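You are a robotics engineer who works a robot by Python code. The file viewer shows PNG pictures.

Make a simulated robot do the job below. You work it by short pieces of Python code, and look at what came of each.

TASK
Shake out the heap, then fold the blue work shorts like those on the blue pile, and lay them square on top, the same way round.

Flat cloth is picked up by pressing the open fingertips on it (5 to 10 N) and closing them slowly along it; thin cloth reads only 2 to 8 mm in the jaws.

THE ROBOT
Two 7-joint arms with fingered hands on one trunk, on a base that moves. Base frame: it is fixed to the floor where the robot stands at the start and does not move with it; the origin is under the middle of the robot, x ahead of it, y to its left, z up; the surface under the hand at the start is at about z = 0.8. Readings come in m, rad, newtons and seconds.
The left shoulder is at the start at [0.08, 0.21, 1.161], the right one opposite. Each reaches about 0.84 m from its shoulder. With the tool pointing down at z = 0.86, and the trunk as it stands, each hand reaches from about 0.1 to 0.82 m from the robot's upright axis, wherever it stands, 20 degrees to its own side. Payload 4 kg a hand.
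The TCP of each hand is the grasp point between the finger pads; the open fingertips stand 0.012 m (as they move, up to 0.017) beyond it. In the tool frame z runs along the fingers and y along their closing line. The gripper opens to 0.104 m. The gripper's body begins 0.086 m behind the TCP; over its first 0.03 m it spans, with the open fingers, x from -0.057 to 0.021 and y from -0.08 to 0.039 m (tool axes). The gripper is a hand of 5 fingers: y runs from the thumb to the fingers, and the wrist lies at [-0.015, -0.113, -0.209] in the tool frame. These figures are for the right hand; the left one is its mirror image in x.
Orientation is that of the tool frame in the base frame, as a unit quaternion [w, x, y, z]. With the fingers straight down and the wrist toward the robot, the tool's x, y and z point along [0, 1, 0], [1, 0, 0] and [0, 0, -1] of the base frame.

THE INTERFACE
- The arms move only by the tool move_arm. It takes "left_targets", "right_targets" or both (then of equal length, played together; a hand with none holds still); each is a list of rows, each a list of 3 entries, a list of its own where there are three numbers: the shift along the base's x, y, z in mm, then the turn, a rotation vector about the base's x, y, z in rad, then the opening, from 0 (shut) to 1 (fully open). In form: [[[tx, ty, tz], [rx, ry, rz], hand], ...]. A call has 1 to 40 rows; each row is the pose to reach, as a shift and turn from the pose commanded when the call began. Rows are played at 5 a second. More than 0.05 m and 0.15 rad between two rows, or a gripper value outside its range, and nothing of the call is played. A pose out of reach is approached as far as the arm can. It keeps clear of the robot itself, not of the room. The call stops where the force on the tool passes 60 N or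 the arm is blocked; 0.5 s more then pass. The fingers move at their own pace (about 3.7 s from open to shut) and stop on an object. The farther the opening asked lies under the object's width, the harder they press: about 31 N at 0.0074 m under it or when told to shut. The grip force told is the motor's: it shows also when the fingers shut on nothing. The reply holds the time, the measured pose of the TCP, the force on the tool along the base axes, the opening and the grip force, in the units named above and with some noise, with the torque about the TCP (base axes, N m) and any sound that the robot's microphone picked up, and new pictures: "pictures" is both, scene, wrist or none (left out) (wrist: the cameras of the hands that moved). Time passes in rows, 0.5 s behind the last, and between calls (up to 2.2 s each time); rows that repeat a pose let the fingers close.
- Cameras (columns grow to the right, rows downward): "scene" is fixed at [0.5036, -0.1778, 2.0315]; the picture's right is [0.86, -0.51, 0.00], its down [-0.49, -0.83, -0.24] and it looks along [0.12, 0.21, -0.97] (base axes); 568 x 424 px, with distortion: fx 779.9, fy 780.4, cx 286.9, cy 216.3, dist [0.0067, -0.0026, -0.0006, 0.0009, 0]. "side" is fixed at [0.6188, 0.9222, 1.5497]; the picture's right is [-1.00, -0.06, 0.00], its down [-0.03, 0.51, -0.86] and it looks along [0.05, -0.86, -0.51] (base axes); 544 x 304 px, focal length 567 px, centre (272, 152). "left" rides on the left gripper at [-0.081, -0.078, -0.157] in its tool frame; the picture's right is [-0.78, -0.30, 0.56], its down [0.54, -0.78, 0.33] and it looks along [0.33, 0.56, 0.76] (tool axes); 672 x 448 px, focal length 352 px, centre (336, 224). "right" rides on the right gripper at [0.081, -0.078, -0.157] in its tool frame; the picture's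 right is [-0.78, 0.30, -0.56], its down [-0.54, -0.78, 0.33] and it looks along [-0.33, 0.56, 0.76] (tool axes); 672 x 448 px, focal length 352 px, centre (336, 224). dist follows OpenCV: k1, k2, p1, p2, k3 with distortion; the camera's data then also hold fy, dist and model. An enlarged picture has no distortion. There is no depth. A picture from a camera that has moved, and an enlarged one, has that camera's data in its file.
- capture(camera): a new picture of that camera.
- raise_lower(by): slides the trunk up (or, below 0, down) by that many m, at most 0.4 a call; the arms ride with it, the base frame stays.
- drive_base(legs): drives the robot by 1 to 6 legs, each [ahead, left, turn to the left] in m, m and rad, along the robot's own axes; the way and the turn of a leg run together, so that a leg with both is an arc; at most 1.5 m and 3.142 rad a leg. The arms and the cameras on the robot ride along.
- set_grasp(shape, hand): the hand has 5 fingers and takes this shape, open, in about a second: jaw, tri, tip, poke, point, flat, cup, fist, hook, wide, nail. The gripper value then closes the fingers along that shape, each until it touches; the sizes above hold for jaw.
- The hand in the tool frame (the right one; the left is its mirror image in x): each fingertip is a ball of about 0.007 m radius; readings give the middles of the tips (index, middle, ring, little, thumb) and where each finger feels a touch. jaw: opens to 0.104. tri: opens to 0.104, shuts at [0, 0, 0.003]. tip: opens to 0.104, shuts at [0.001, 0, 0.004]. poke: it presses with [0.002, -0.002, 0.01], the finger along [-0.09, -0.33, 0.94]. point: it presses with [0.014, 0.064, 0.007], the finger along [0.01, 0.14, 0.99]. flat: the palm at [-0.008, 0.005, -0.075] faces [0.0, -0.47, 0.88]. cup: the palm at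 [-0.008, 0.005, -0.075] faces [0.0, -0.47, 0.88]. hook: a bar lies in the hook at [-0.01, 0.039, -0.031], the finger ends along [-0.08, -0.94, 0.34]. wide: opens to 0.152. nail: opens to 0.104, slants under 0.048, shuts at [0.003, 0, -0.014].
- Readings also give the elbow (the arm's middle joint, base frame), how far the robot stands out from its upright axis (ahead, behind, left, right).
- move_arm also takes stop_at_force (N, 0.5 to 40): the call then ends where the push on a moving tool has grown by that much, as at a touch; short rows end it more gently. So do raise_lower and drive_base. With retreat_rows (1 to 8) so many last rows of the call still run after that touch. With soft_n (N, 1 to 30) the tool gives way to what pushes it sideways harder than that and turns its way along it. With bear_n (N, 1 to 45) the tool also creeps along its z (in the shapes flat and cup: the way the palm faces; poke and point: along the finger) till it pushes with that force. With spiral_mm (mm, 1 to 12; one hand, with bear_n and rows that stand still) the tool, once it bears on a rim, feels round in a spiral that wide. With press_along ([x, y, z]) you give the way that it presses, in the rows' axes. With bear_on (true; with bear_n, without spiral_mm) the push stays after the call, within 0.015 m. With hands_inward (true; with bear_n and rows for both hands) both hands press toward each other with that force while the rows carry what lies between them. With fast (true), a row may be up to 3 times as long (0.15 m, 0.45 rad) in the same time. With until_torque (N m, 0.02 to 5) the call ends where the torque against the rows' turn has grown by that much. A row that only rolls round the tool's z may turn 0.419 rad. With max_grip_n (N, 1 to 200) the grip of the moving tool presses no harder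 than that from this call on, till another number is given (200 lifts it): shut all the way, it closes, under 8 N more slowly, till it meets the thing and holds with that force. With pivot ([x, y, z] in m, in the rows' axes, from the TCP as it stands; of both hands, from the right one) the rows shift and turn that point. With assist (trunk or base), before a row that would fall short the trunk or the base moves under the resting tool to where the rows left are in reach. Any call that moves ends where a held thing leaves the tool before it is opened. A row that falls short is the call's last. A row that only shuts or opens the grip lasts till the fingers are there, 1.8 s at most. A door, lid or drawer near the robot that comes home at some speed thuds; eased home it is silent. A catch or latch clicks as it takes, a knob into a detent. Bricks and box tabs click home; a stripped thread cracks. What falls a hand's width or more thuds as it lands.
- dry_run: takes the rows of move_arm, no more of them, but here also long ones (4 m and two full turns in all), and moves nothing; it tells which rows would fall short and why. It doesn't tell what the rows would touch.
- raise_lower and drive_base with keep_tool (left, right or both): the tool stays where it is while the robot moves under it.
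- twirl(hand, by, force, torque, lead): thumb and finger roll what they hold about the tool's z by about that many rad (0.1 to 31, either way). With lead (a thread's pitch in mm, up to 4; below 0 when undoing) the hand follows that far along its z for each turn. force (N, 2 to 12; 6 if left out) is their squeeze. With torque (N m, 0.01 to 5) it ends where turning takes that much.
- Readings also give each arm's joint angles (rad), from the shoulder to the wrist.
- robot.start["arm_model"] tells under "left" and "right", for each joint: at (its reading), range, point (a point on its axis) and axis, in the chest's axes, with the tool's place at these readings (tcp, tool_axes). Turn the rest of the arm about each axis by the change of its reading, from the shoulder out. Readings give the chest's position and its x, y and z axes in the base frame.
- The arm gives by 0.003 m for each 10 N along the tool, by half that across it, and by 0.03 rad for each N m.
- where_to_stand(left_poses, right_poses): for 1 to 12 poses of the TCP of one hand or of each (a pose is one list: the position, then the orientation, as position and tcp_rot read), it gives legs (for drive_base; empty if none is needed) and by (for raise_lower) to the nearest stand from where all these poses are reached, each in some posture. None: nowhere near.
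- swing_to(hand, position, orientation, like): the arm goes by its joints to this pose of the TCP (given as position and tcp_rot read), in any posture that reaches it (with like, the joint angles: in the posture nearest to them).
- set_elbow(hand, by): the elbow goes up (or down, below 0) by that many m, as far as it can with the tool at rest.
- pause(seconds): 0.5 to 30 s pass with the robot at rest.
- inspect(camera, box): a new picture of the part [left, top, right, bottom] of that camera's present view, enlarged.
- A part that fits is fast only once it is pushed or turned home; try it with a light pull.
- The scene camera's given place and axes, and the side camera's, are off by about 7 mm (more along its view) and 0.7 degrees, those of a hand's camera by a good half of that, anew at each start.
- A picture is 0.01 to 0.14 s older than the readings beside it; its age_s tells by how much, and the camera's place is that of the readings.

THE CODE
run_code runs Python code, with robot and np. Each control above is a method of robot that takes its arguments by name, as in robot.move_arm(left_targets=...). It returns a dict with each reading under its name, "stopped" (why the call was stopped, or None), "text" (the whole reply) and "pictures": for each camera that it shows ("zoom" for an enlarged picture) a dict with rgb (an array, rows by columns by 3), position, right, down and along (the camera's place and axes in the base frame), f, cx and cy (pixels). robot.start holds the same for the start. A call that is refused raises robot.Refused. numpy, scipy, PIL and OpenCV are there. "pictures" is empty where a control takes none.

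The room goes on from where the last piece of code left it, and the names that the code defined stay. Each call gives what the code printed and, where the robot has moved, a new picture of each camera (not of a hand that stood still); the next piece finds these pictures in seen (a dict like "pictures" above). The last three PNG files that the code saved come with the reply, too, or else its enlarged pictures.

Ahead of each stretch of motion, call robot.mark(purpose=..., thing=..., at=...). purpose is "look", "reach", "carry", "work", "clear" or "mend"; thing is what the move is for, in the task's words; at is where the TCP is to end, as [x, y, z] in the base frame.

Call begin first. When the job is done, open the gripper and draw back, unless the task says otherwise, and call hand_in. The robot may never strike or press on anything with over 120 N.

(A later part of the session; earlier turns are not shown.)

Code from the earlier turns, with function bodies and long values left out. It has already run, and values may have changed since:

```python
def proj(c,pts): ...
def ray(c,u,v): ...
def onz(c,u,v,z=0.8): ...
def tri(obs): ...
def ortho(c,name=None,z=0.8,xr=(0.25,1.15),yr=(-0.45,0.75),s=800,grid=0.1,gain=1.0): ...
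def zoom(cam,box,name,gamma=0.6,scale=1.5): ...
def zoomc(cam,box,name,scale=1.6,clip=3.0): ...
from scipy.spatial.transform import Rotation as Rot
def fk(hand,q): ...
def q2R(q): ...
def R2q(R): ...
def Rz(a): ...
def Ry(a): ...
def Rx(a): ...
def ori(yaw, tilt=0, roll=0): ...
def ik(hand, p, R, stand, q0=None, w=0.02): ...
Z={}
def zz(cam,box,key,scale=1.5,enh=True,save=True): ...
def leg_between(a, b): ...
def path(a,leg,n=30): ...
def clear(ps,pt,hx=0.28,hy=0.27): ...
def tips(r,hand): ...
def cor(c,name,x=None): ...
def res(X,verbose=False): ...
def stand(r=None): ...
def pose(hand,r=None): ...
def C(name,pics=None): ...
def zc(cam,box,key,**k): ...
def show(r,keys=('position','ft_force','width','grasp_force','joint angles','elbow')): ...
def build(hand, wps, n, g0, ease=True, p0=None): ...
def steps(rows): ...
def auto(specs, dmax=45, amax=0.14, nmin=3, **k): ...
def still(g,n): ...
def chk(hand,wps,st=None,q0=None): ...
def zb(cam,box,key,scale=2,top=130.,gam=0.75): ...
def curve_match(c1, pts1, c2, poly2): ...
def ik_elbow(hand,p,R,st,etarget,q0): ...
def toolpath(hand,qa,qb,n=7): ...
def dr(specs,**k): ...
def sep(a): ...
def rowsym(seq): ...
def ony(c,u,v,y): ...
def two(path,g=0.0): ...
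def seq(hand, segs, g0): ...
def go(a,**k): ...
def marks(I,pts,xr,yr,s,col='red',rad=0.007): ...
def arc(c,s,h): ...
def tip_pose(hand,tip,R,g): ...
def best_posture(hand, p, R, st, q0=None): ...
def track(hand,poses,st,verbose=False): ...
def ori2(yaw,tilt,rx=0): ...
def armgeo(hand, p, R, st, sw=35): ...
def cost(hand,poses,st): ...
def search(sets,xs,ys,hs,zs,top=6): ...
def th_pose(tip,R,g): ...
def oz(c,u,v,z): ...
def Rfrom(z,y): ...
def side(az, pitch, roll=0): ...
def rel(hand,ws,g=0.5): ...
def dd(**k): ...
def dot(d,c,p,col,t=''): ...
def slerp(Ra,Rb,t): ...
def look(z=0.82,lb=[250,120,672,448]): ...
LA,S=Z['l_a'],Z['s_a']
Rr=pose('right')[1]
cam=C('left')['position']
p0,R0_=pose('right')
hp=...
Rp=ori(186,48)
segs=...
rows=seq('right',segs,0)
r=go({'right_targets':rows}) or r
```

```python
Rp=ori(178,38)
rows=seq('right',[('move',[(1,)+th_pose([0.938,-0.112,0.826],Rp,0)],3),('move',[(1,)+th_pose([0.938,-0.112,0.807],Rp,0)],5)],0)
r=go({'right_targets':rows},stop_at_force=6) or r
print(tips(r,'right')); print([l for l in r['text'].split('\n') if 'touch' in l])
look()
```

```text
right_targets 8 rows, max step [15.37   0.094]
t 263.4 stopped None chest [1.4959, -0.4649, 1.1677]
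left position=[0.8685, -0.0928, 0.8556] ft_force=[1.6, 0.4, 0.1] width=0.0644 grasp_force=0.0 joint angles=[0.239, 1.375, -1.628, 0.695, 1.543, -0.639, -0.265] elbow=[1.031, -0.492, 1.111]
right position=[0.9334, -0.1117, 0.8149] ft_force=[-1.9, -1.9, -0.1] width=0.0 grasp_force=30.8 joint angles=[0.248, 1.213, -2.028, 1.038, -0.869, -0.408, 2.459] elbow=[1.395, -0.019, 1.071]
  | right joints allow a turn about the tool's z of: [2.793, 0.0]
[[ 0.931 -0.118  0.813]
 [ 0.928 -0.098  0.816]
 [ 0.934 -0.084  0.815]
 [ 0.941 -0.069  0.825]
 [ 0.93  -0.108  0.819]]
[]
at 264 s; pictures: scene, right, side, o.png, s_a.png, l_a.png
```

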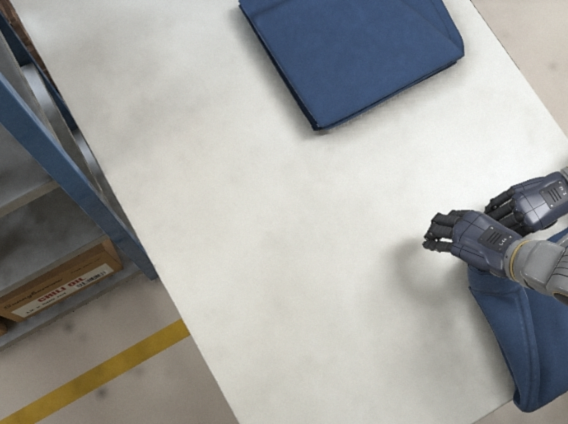

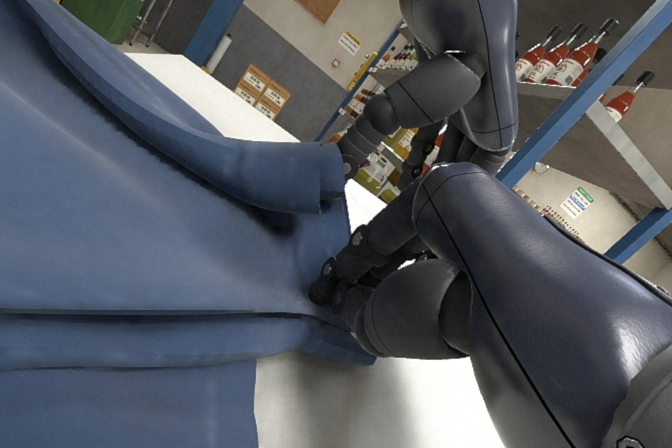

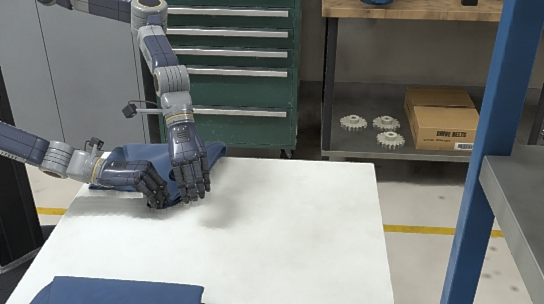

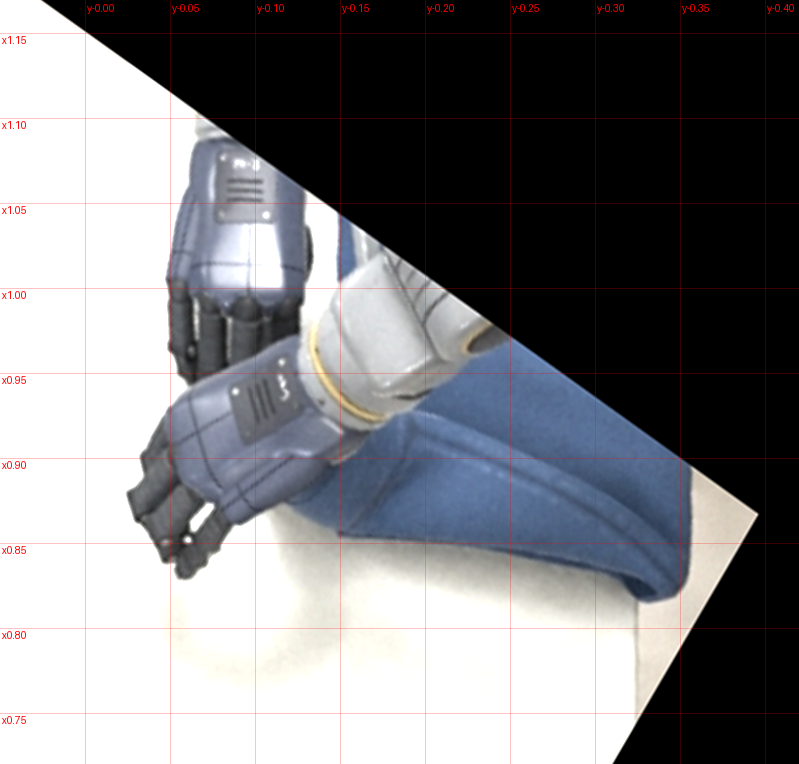

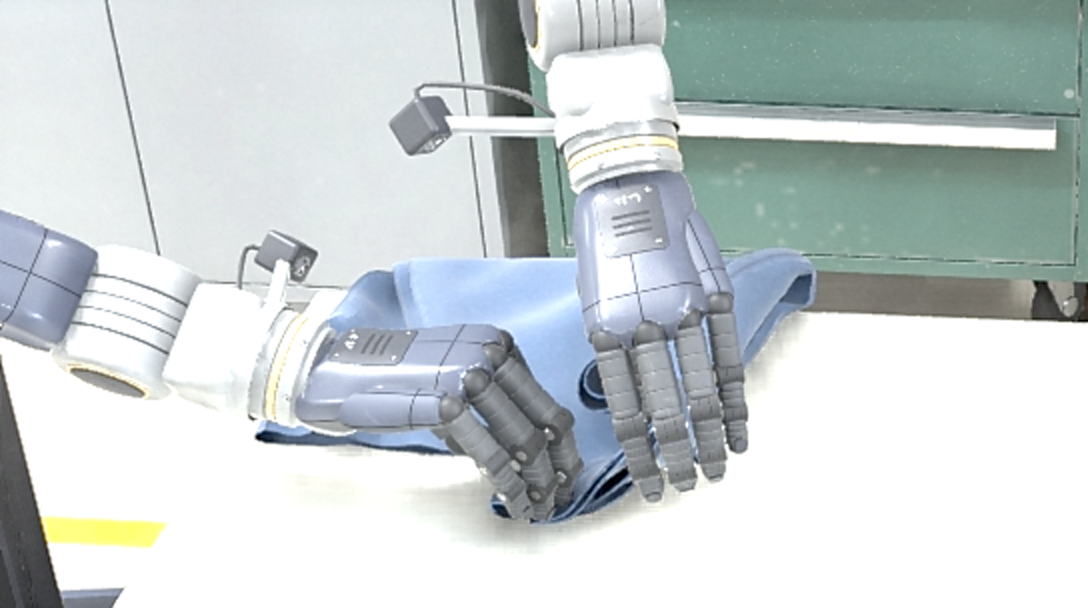

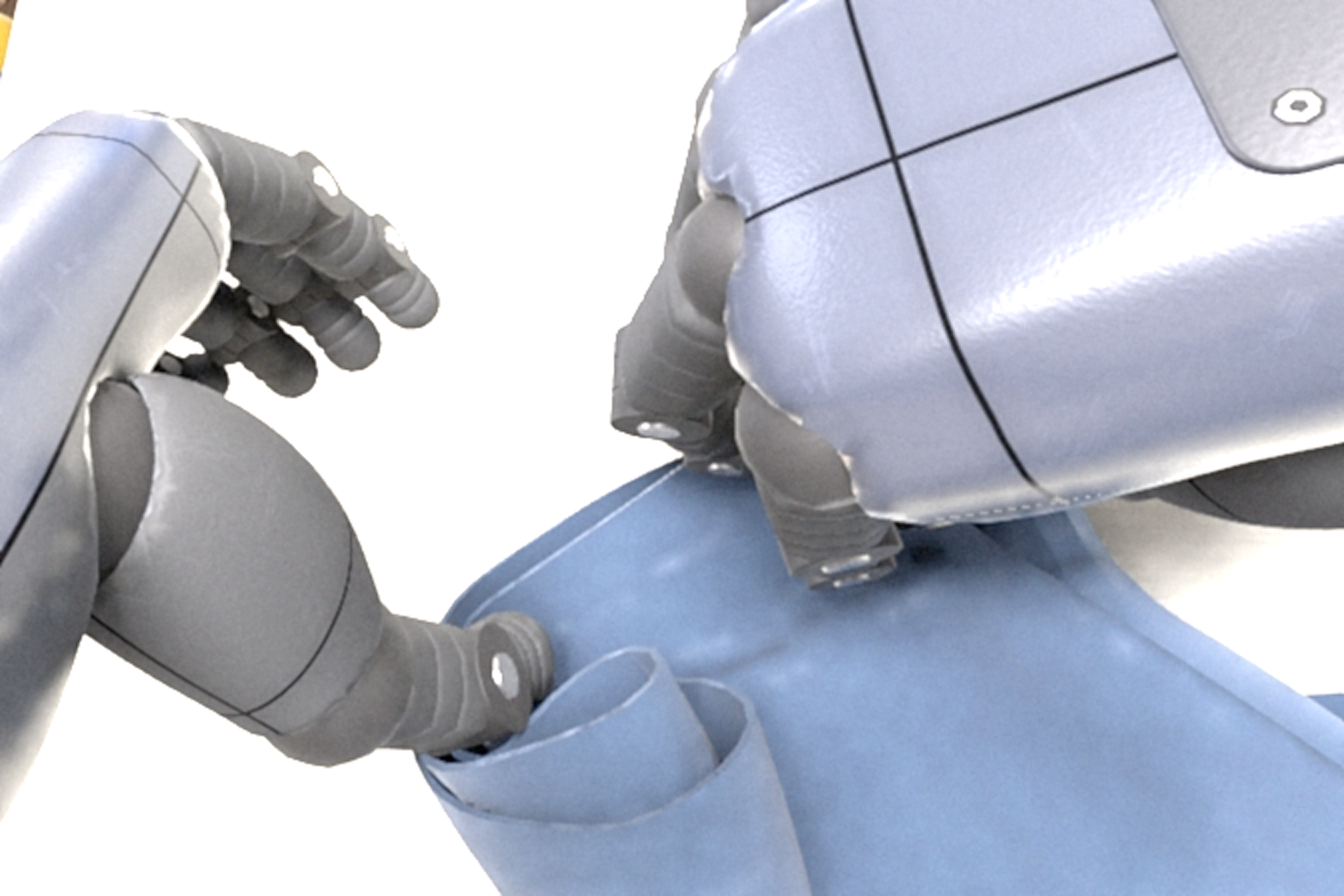

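```python
robot.mark(purpose='mend',thing='blue work shorts: unroll the curled waist corner',at=[0.803,-0.1,0.84])
pr,Rr=pose('right')
wR=[(0.25,pr+[0.002,0,-0.003],Rr,0),(1,pr+[0.028,0.002,-0.003],Rr,0)]
wL=[(0.25,)+th_pose([0.877,-0.134,0.847],ori(107,6,8),0.62),(1,)+th_pose([0.848,-0.137,0.838],ori(113,10,11),0.62)]
a=dr({'left':(wL,0.62),'right':(wR,0)},dmax=7)
r=go(a) or r
print(tips(r,'right')); look()
```

```text
9 ['every row is in reach']
left_targets 9 rows, max step [6.575 0.023]
right_targets 9 rows, max step [5.227 0.   ]
t 266.5 stopped None chest [1.496, -0.4651, 1.1677]
left position=[0.8345, -0.1006, 0.8476] ft_force=[1.4, 0.1, 1.0] width=0.0633 grasp_force=0.0 joint angles=[0.26, 1.361, -1.7, 0.698, 1.372, -0.503, -0.051] elbow=[1.029, -0.498, 1.108]
right position=[0.9606, -0.11, 0.8132] ft_force=[-4.0, -1.3, 1.7] width=0.0 grasp_force=31.2 joint angles=[0.34, 1.206, -2.056, 1.155, -0.866, -0.45, 2.409] elbow=[1.417, -0.006, 1.069]
  | left joints allow a turn about the tool's z of: [0.0, 0.0]
  | right joints allow a turn about the tool's z of: [2.967, -0.175]
[[ 0.958 -0.116  0.812]
 [ 0.955 -0.096  0.815]
 [ 0.962 -0.082  0.814]
 [ 0.968 -0.068  0.823]
 [ 0.957 -0.106  0.817]]
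at 267 s; pictures: scene, right, left, side, o.png, s_a.png, l_a.png
```

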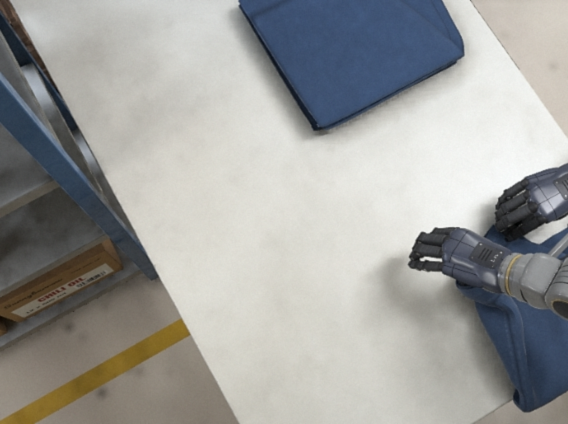

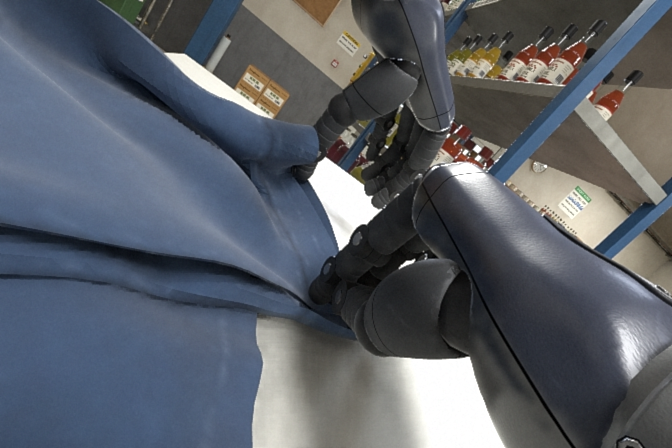

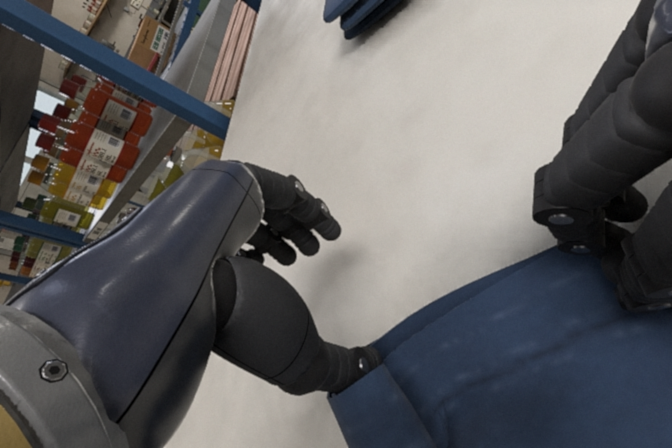

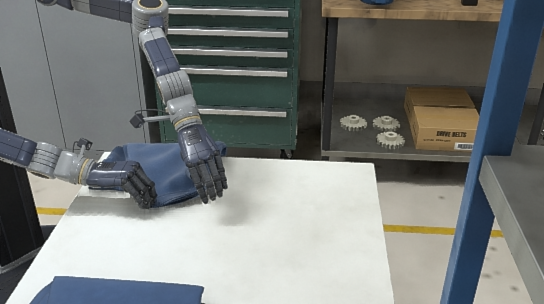

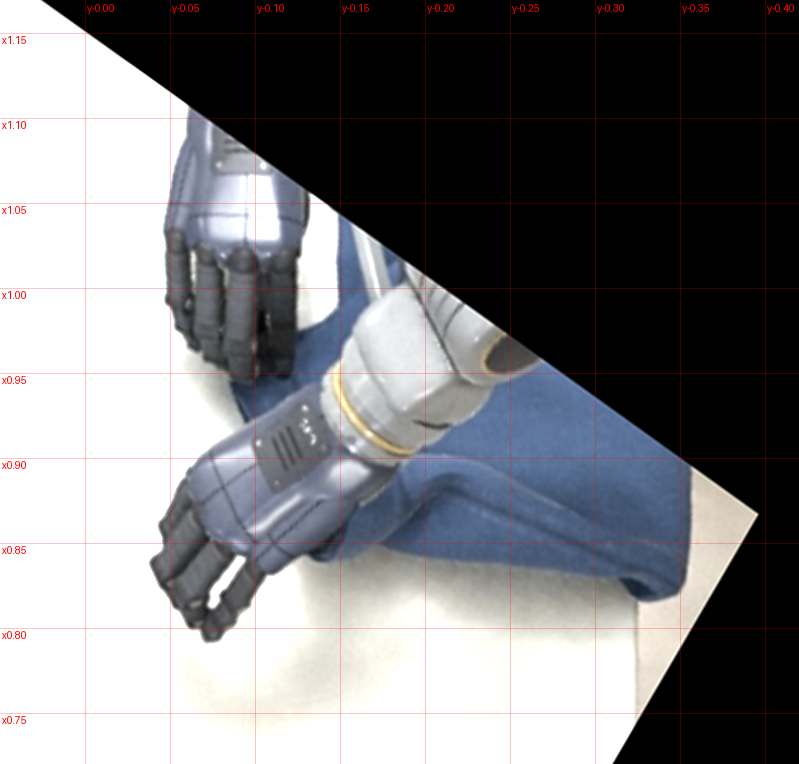

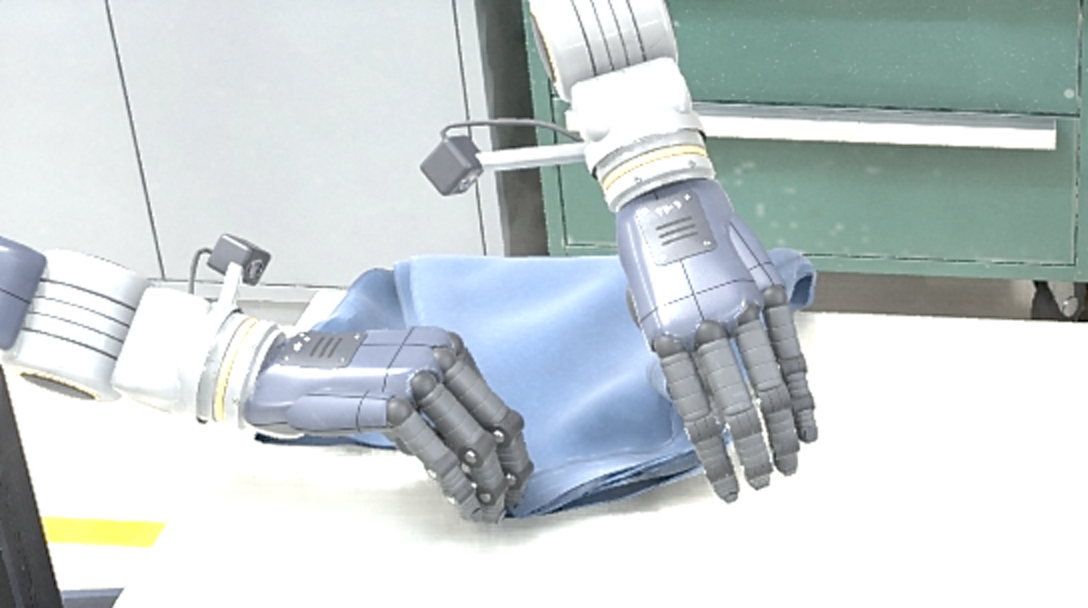

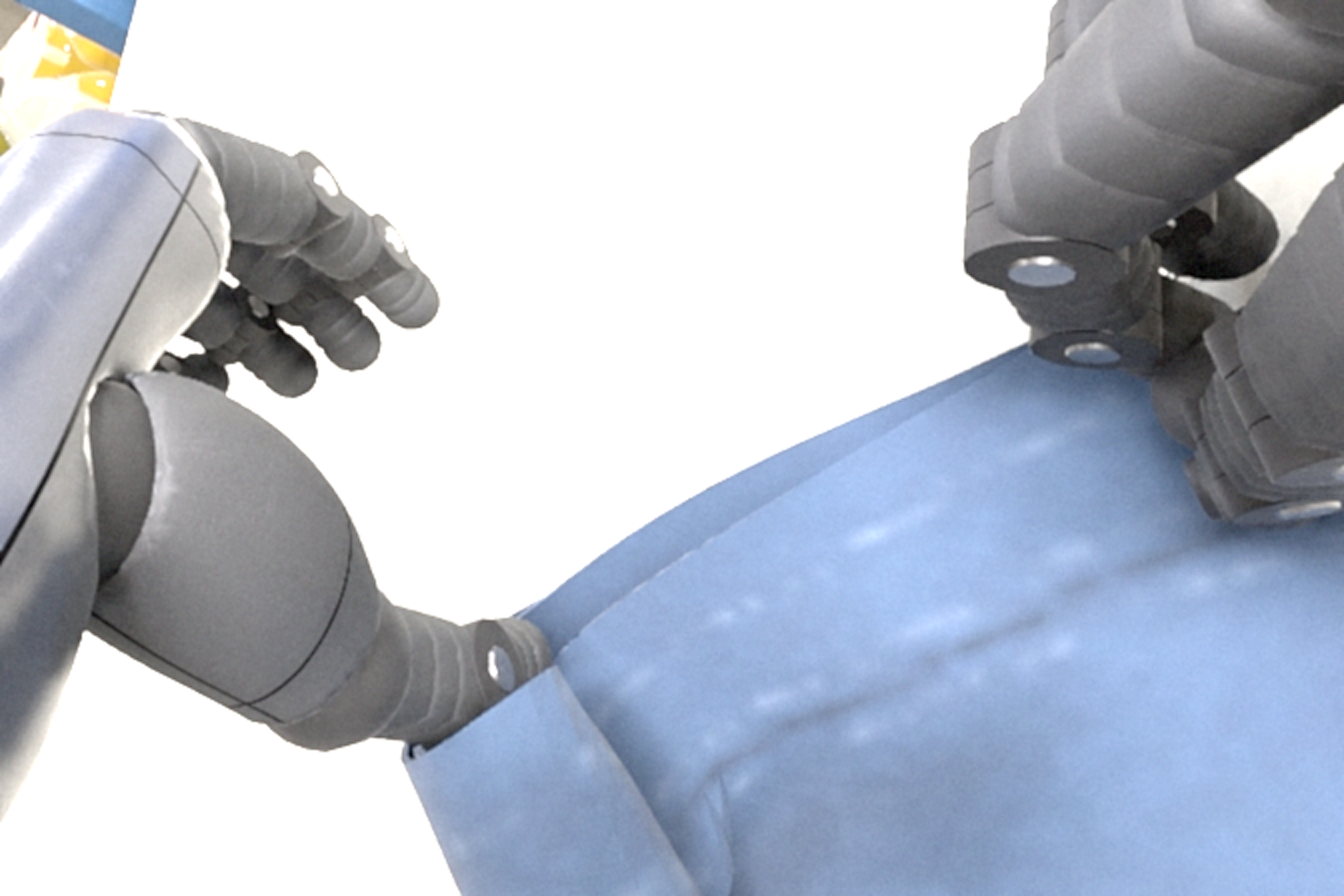

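```python
c=zb('right',[0,60,420,380],'r_a',top=130)
ortho(c,'o2.png',z=0.812,xr=(0.80,1.15),yr=(-0.36,-0.03),s=2200,grid=0.05,gain=1.0)
zb('side',[110,150,240,220],'s_b')
```

```text
at 270 s; pictures: r_a.png, o2.png, s_b.png
```

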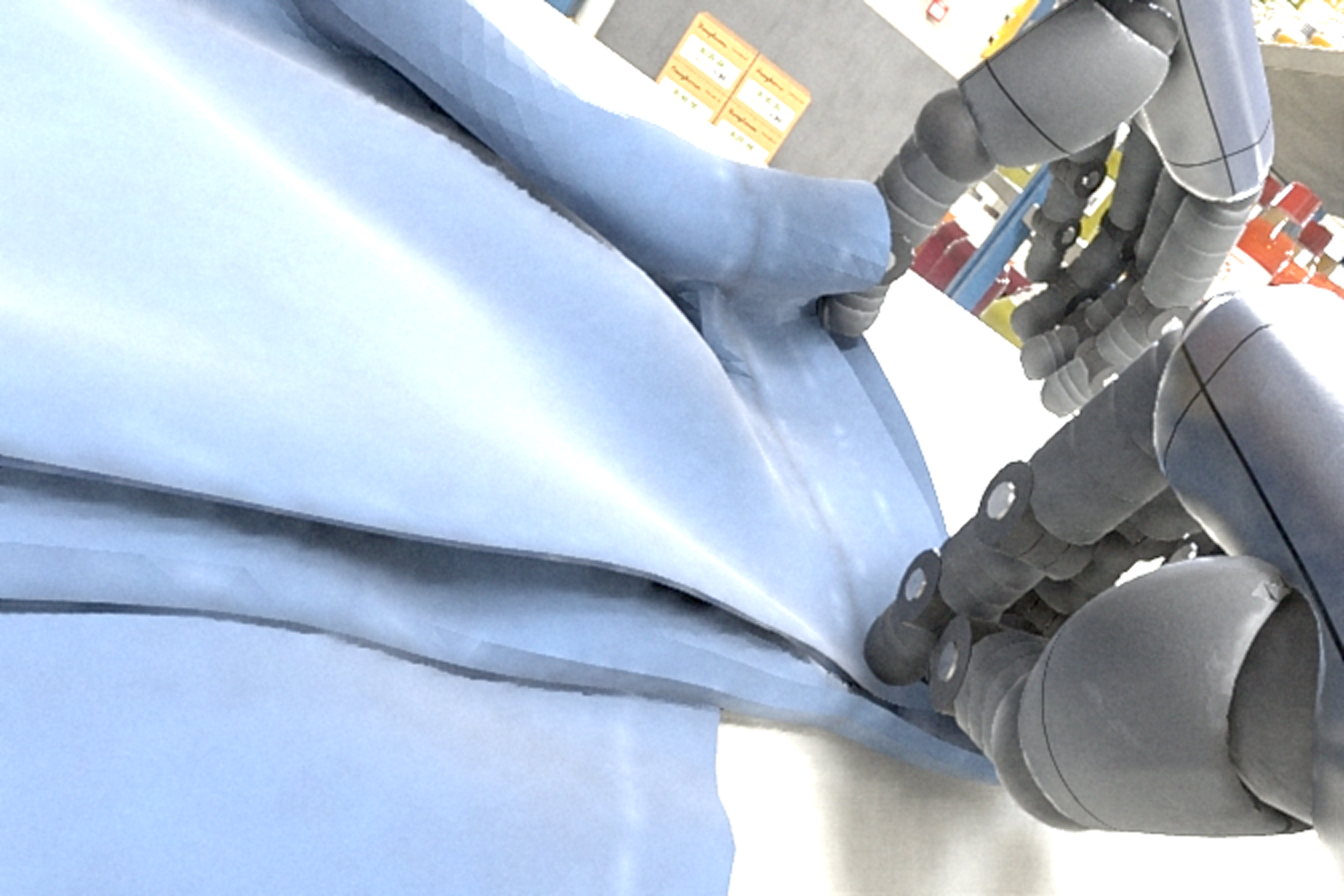

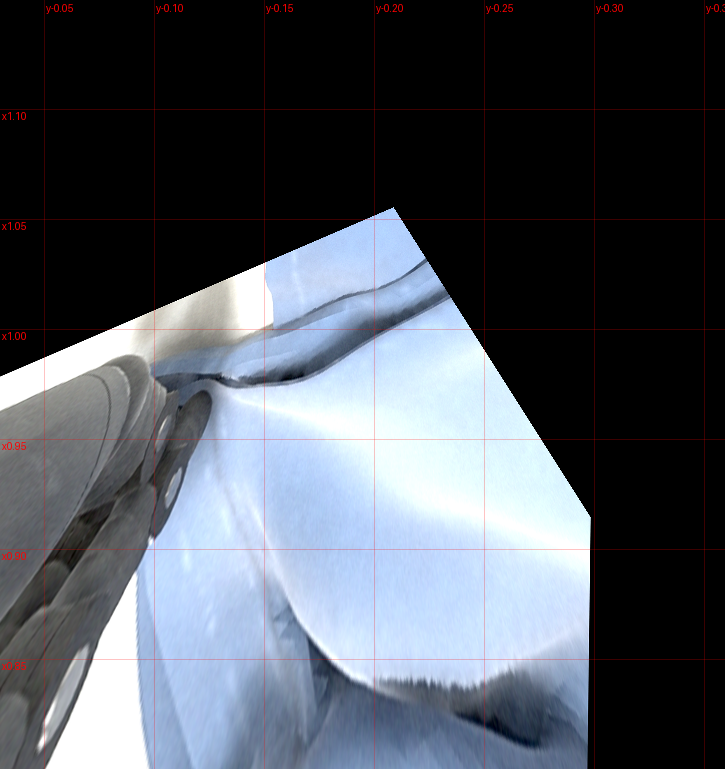

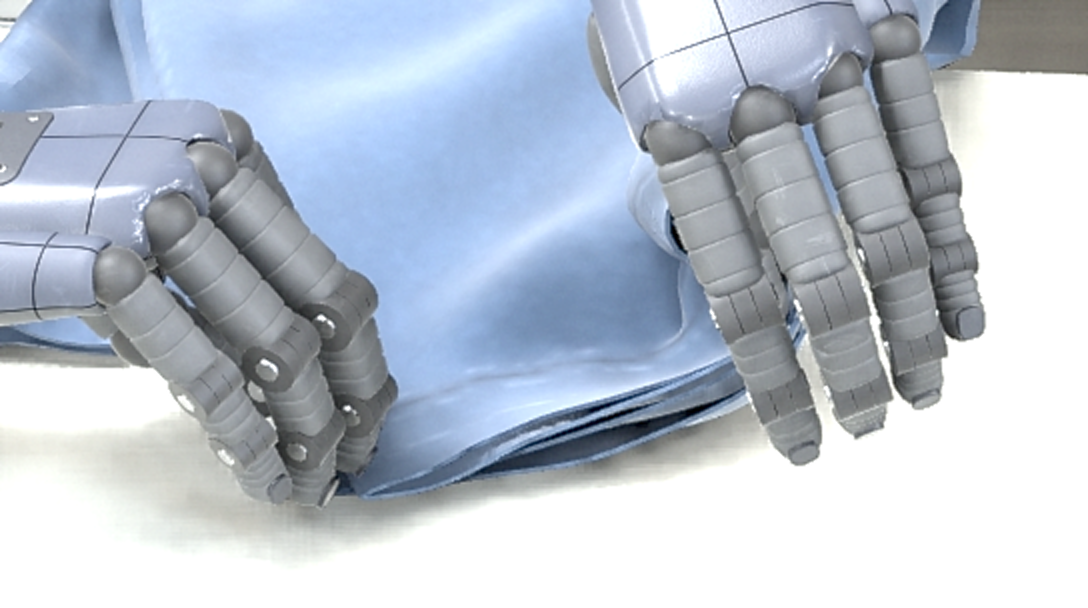

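```python
pr,Rr=pose('right')
wR=[(0.25,pr+[0.004,0,-0.0005],Rr,0),(1,pr+[0.03,0.0,-0.0005],Rr,0)]
wL=[(0.25,)+th_pose([0.846,-0.146,0.838],ori(114,10,11),0.62),(1,)+th_pose([0.808,-0.14,0.83],ori(120,12,15),0.62)]
a=dr({'left':(wL,0.62),'right':(wR,0)},dmax=8)
r=go(a) or r
print(tips(r,'right')); look(lb=[250,170,672,448])
```

```text
10 ['every row is in reach']
left_targets 10 rows, max step [7.601 0.021]
right_targets 10 rows, max step [4.339 0.   ]
t 275.4 stopped None chest [1.4959, -0.465, 1.1694]
left position=[0.7906, -0.1048, 0.8417] ft_force=[0.8, 1.6, 0.4] width=0.0666 grasp_force=0.0 joint angles=[0.188, 1.34, -1.717, 0.534, 1.26, -0.438, 0.061] elbow=[1.038, -0.479, 1.104]
right position=[0.9912, -0.1099, 0.8113] ft_force=[-2.3, -2.2, 1.9] width=0.0 grasp_force=31.3 joint angles=[0.429, 1.208, -2.105, 1.271, -0.871, -0.499, 2.379] elbow=[1.439, 0.006, 1.072]
  | left joints allow a turn about the tool's z of: [0.0, 0.0]
  | right joints allow a turn about the tool's z of: [3.142, -0.349]
[[ 0.988 -0.116  0.81 ]
 [ 0.985 -0.096  0.813]
 [ 0.992 -0.082  0.812]
 [ 0.999 -0.067  0.822]
 [ 0.988 -0.106  0.815]]
at 276 s; pictures: scene, right, left, side, o.png, s_a.png, l_a.png
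```

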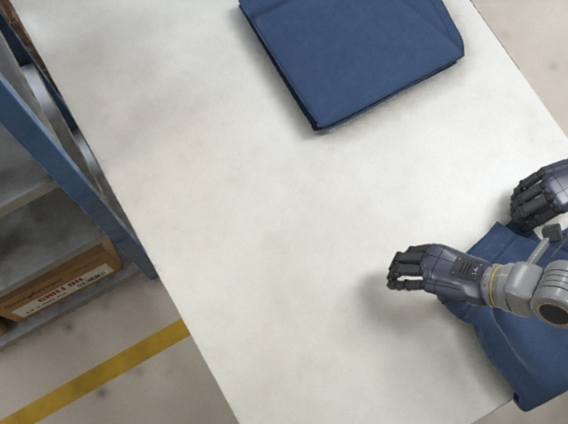

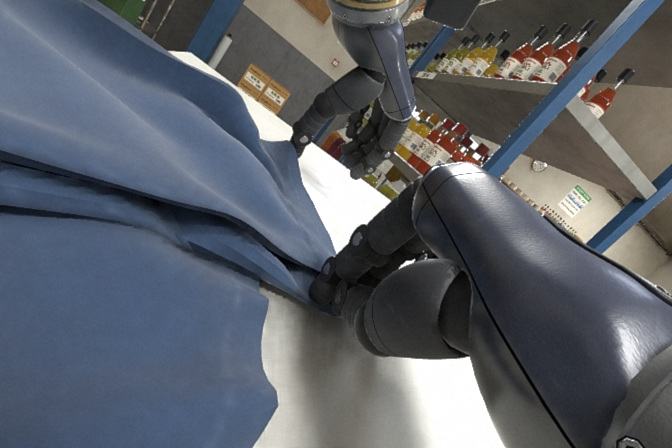

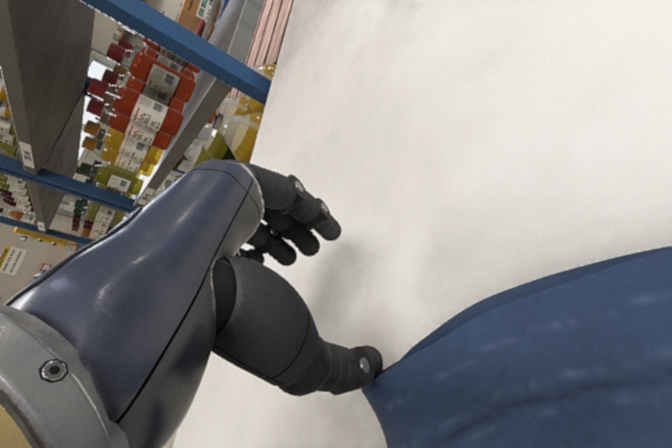

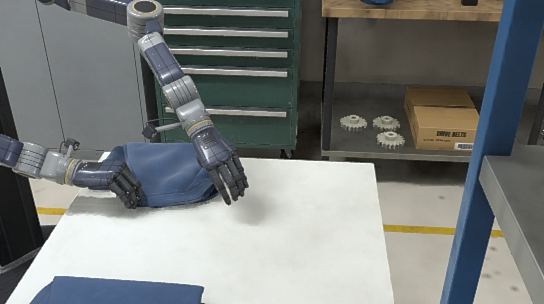

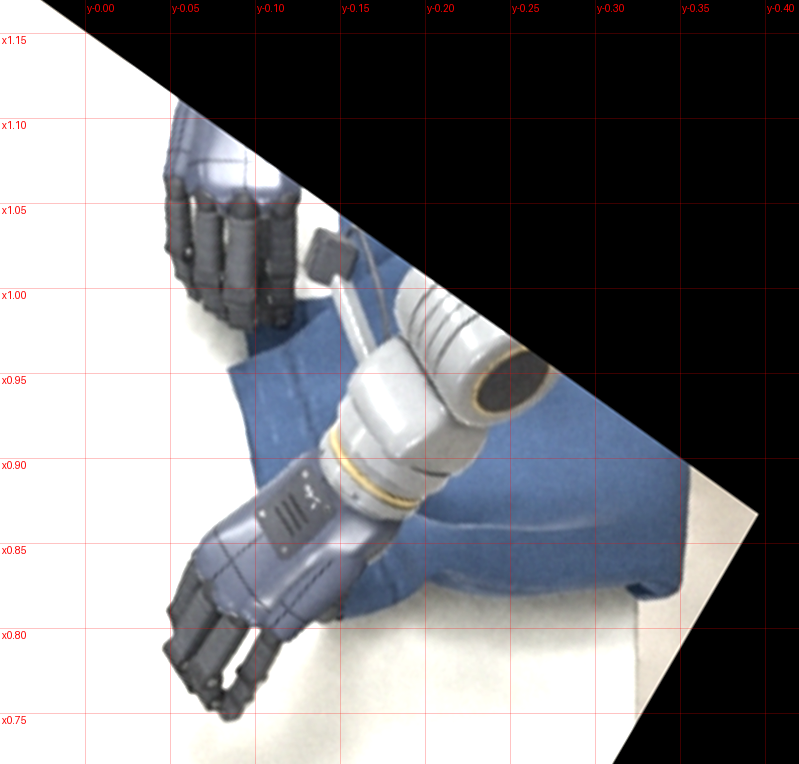

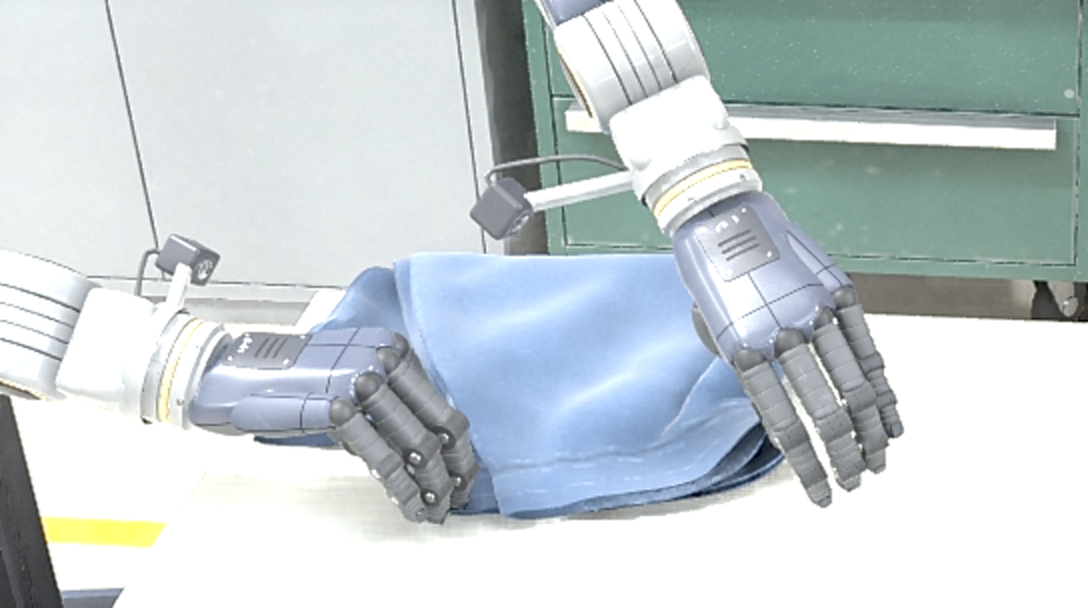

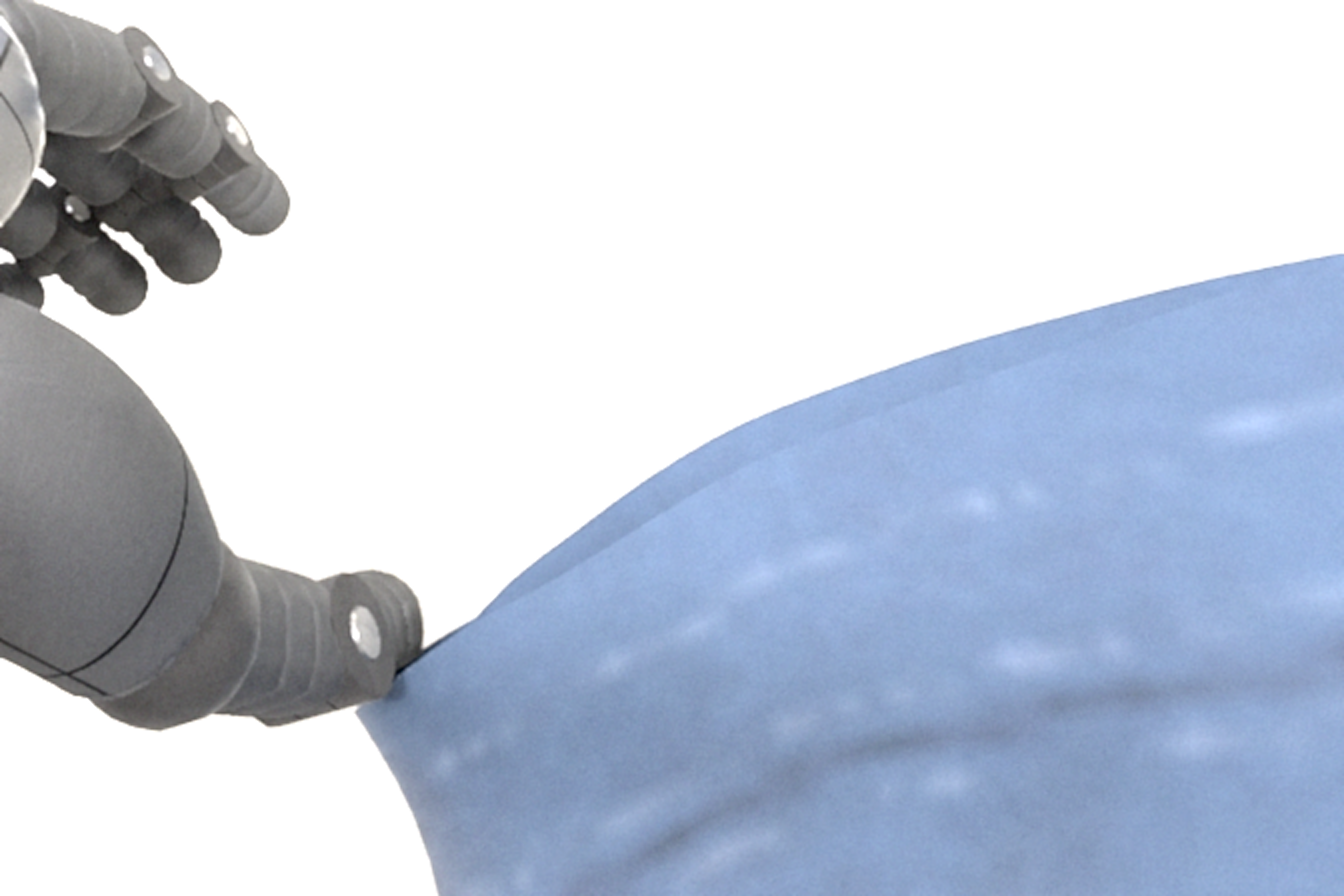

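```python
robot.mark(purpose='mend',thing='blue work shorts: free the left thumb from the waist corner',at=[0.83,-0.15,0.92])
wL=[(0.35,)+th_pose([0.80,-0.118,0.85],ori(120,12,15),0.55),(0.65,)+th_pose([0.812,-0.125,0.893],ori(118,8,12),0.45),(1,[0.835,-0.15,0.92],ori(112,2,6),0.35)]
a=dr({'left':(wL,0.62)},dmax=18)
r=go(a) or r
look(lb=[250,170,672,448])
```

```text
12 ['every row is in reach']
left_targets 12 rows, max step [17.486  0.041]
t 279.7 stopped None chest [1.496, -0.4652, 1.1687]
left position=[0.8353, -0.1512, 0.9191] ft_force=[-0.3, 2.3, 1.3] width=0.0377 grasp_force=0.1 joint angles=[0.398, 1.503, -1.614, 0.836, 1.522, -0.801, -0.126] elbow=[1.0141, -0.536, 1.149]
right position=[0.9911, -0.1099, 0.8113] ft_force=[-1.6, -2.1, 1.9] width=0.0 grasp_force=30.5 joint angles=[0.431, 1.21, -2.105, 1.272, -0.867, -0.497, 2.379] elbow=[1.439, 0.006, 1.072]
  | left joints allow a turn about the tool's z of: [0.698, -1.745]
at 280 s; pictures: scene, left, side, o.png, s_a.png, l_a.png
```

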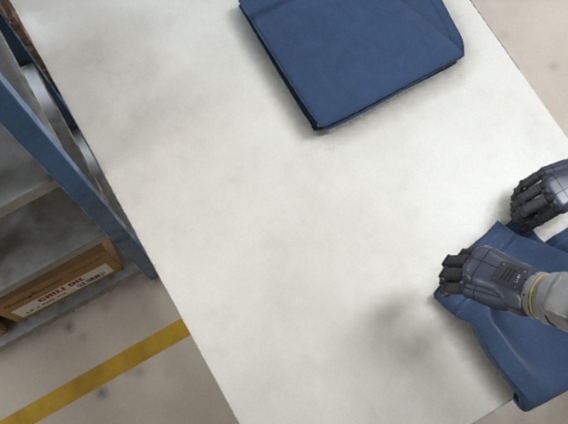

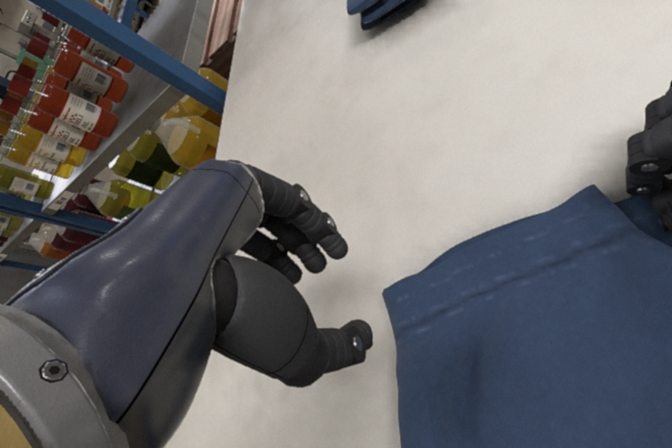

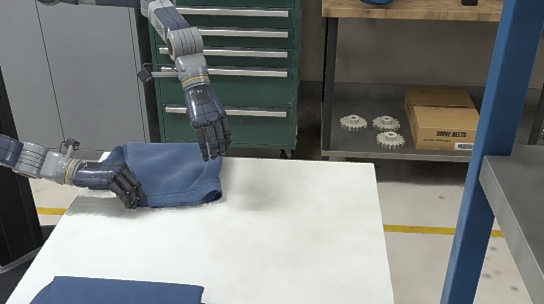

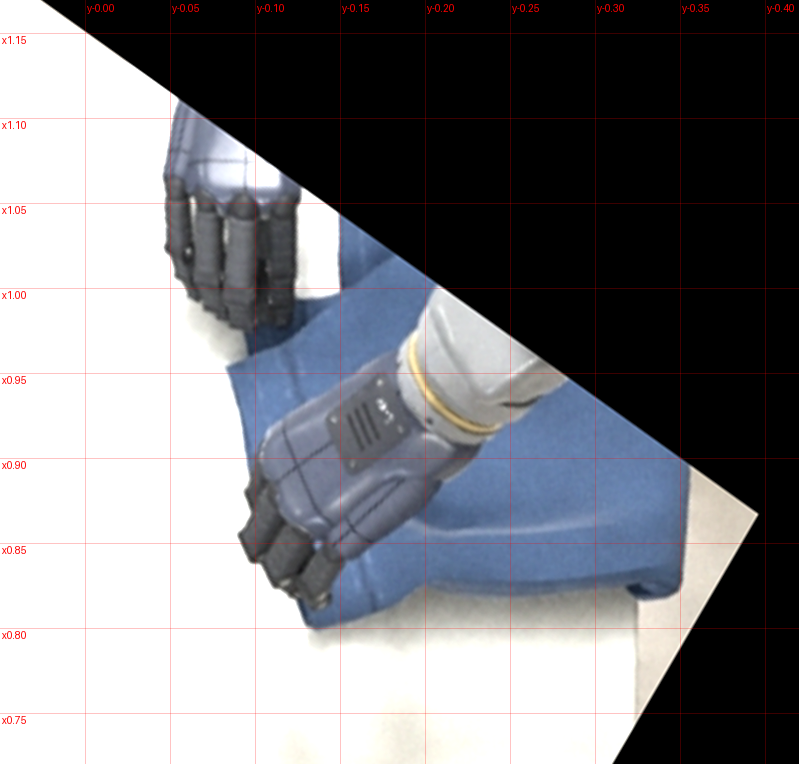

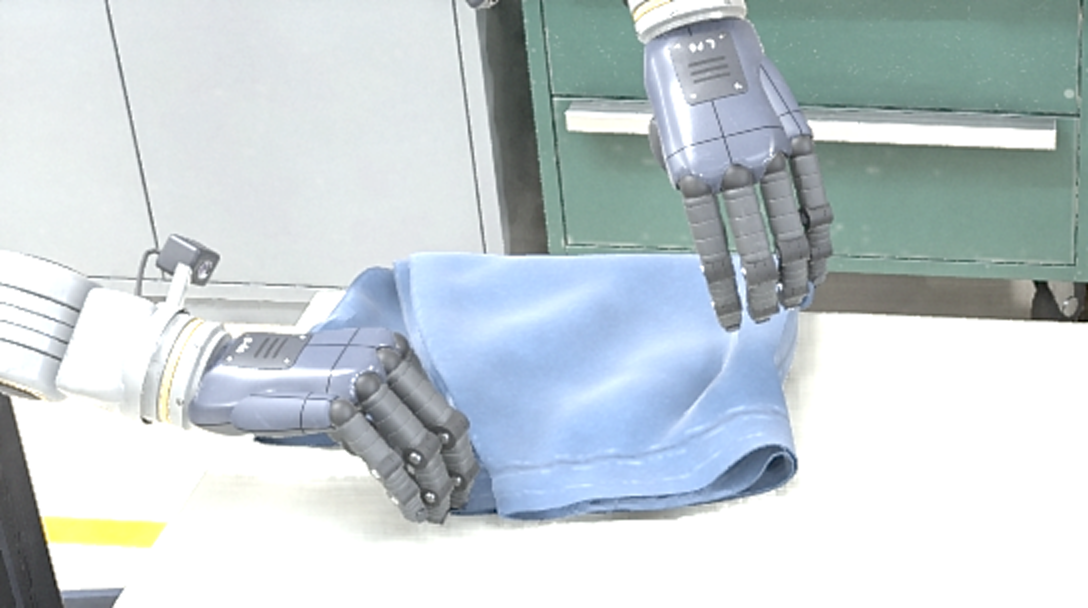

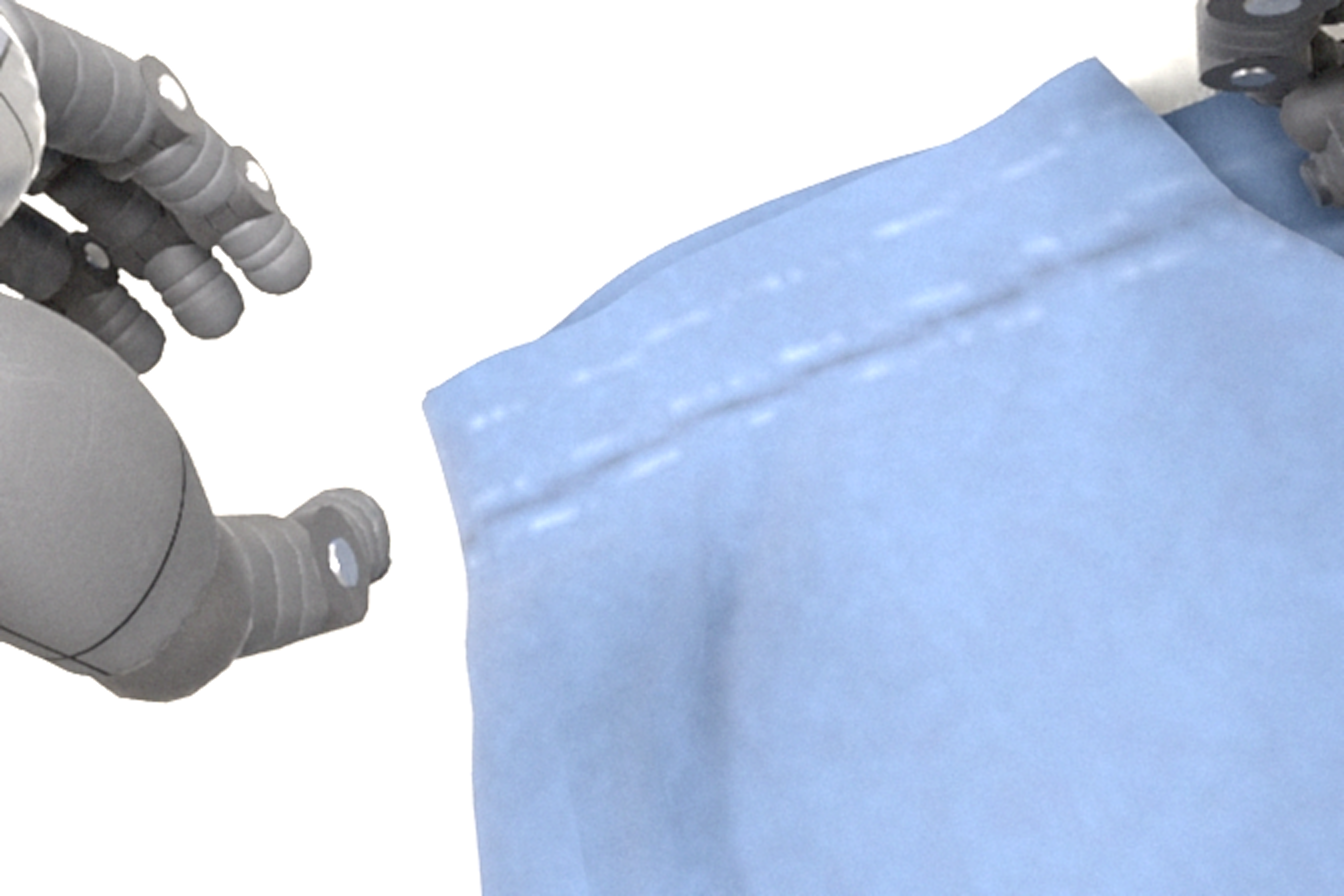

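```python
robot.mark(purpose='mend',thing='blue work shorts: slide the waist flap square',at=[0.873,-0.112,0.818])
pr,Rr=pose('right')
rowsL=seq('left',[('move',[(0.55,[0.83,-0.152,0.862],ori(106,0,3),0.12),(1,[0.83,-0.152,0.8185],ori(105,0,2),0.12)],9),
                  ('move',[(1,[0.873,-0.112,0.818],ori(94,0,2),0.12)],9)],0.35)
rowsR=seq('right',[('grip',0,9),('move',[(1,pr+[0.017,0.008,0],Rr,0)],9)],0)
r=go({'left_targets':rowsL,'right_targets':rowsR}) or r
print(tips(r,'left')); look(lb=[250,130,672,448])
```

```text
left_targets 18 rows, max step [14.023  0.031]
right_targets 18 rows, max step [2.616 0.   ]
t 284.4 stopped None chest [1.4963, -0.4651, 1.1689]
left position=[0.8722, -0.1118, 0.8187] ft_force=[-1.3, 1.0, 1.5] width=0.0052 grasp_force=0.9 joint angles=[0.138, 1.293, -1.401, 0.38, 1.752, -0.859, -0.836] elbow=[1.048, -0.467, 1.084]
right position=[1.0085, -0.1021, 0.8114] ft_force=[-2.6, -2.1, 0.4] width=0.0 grasp_force=31.0 joint angles=[0.492, 1.216, -2.133, 1.323, -0.906, -0.506, 2.396] elbow=[1.454, 0.014, 1.075]
  | left joints allow a turn about the tool's z of: [0.175, -1.745]
  | right joints allow a turn about the tool's z of: [3.491, -0.524]
[[ 0.878 -0.103  0.815]
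 [ 0.861 -0.103  0.816]
 [ 0.844 -0.111  0.82 ]
 [ 0.83  -0.11   0.833]
 [ 0.873 -0.122  0.815]]
at 285 s; pictures: scene, right, left, side, o.png, s_a.png, l_a.png
```

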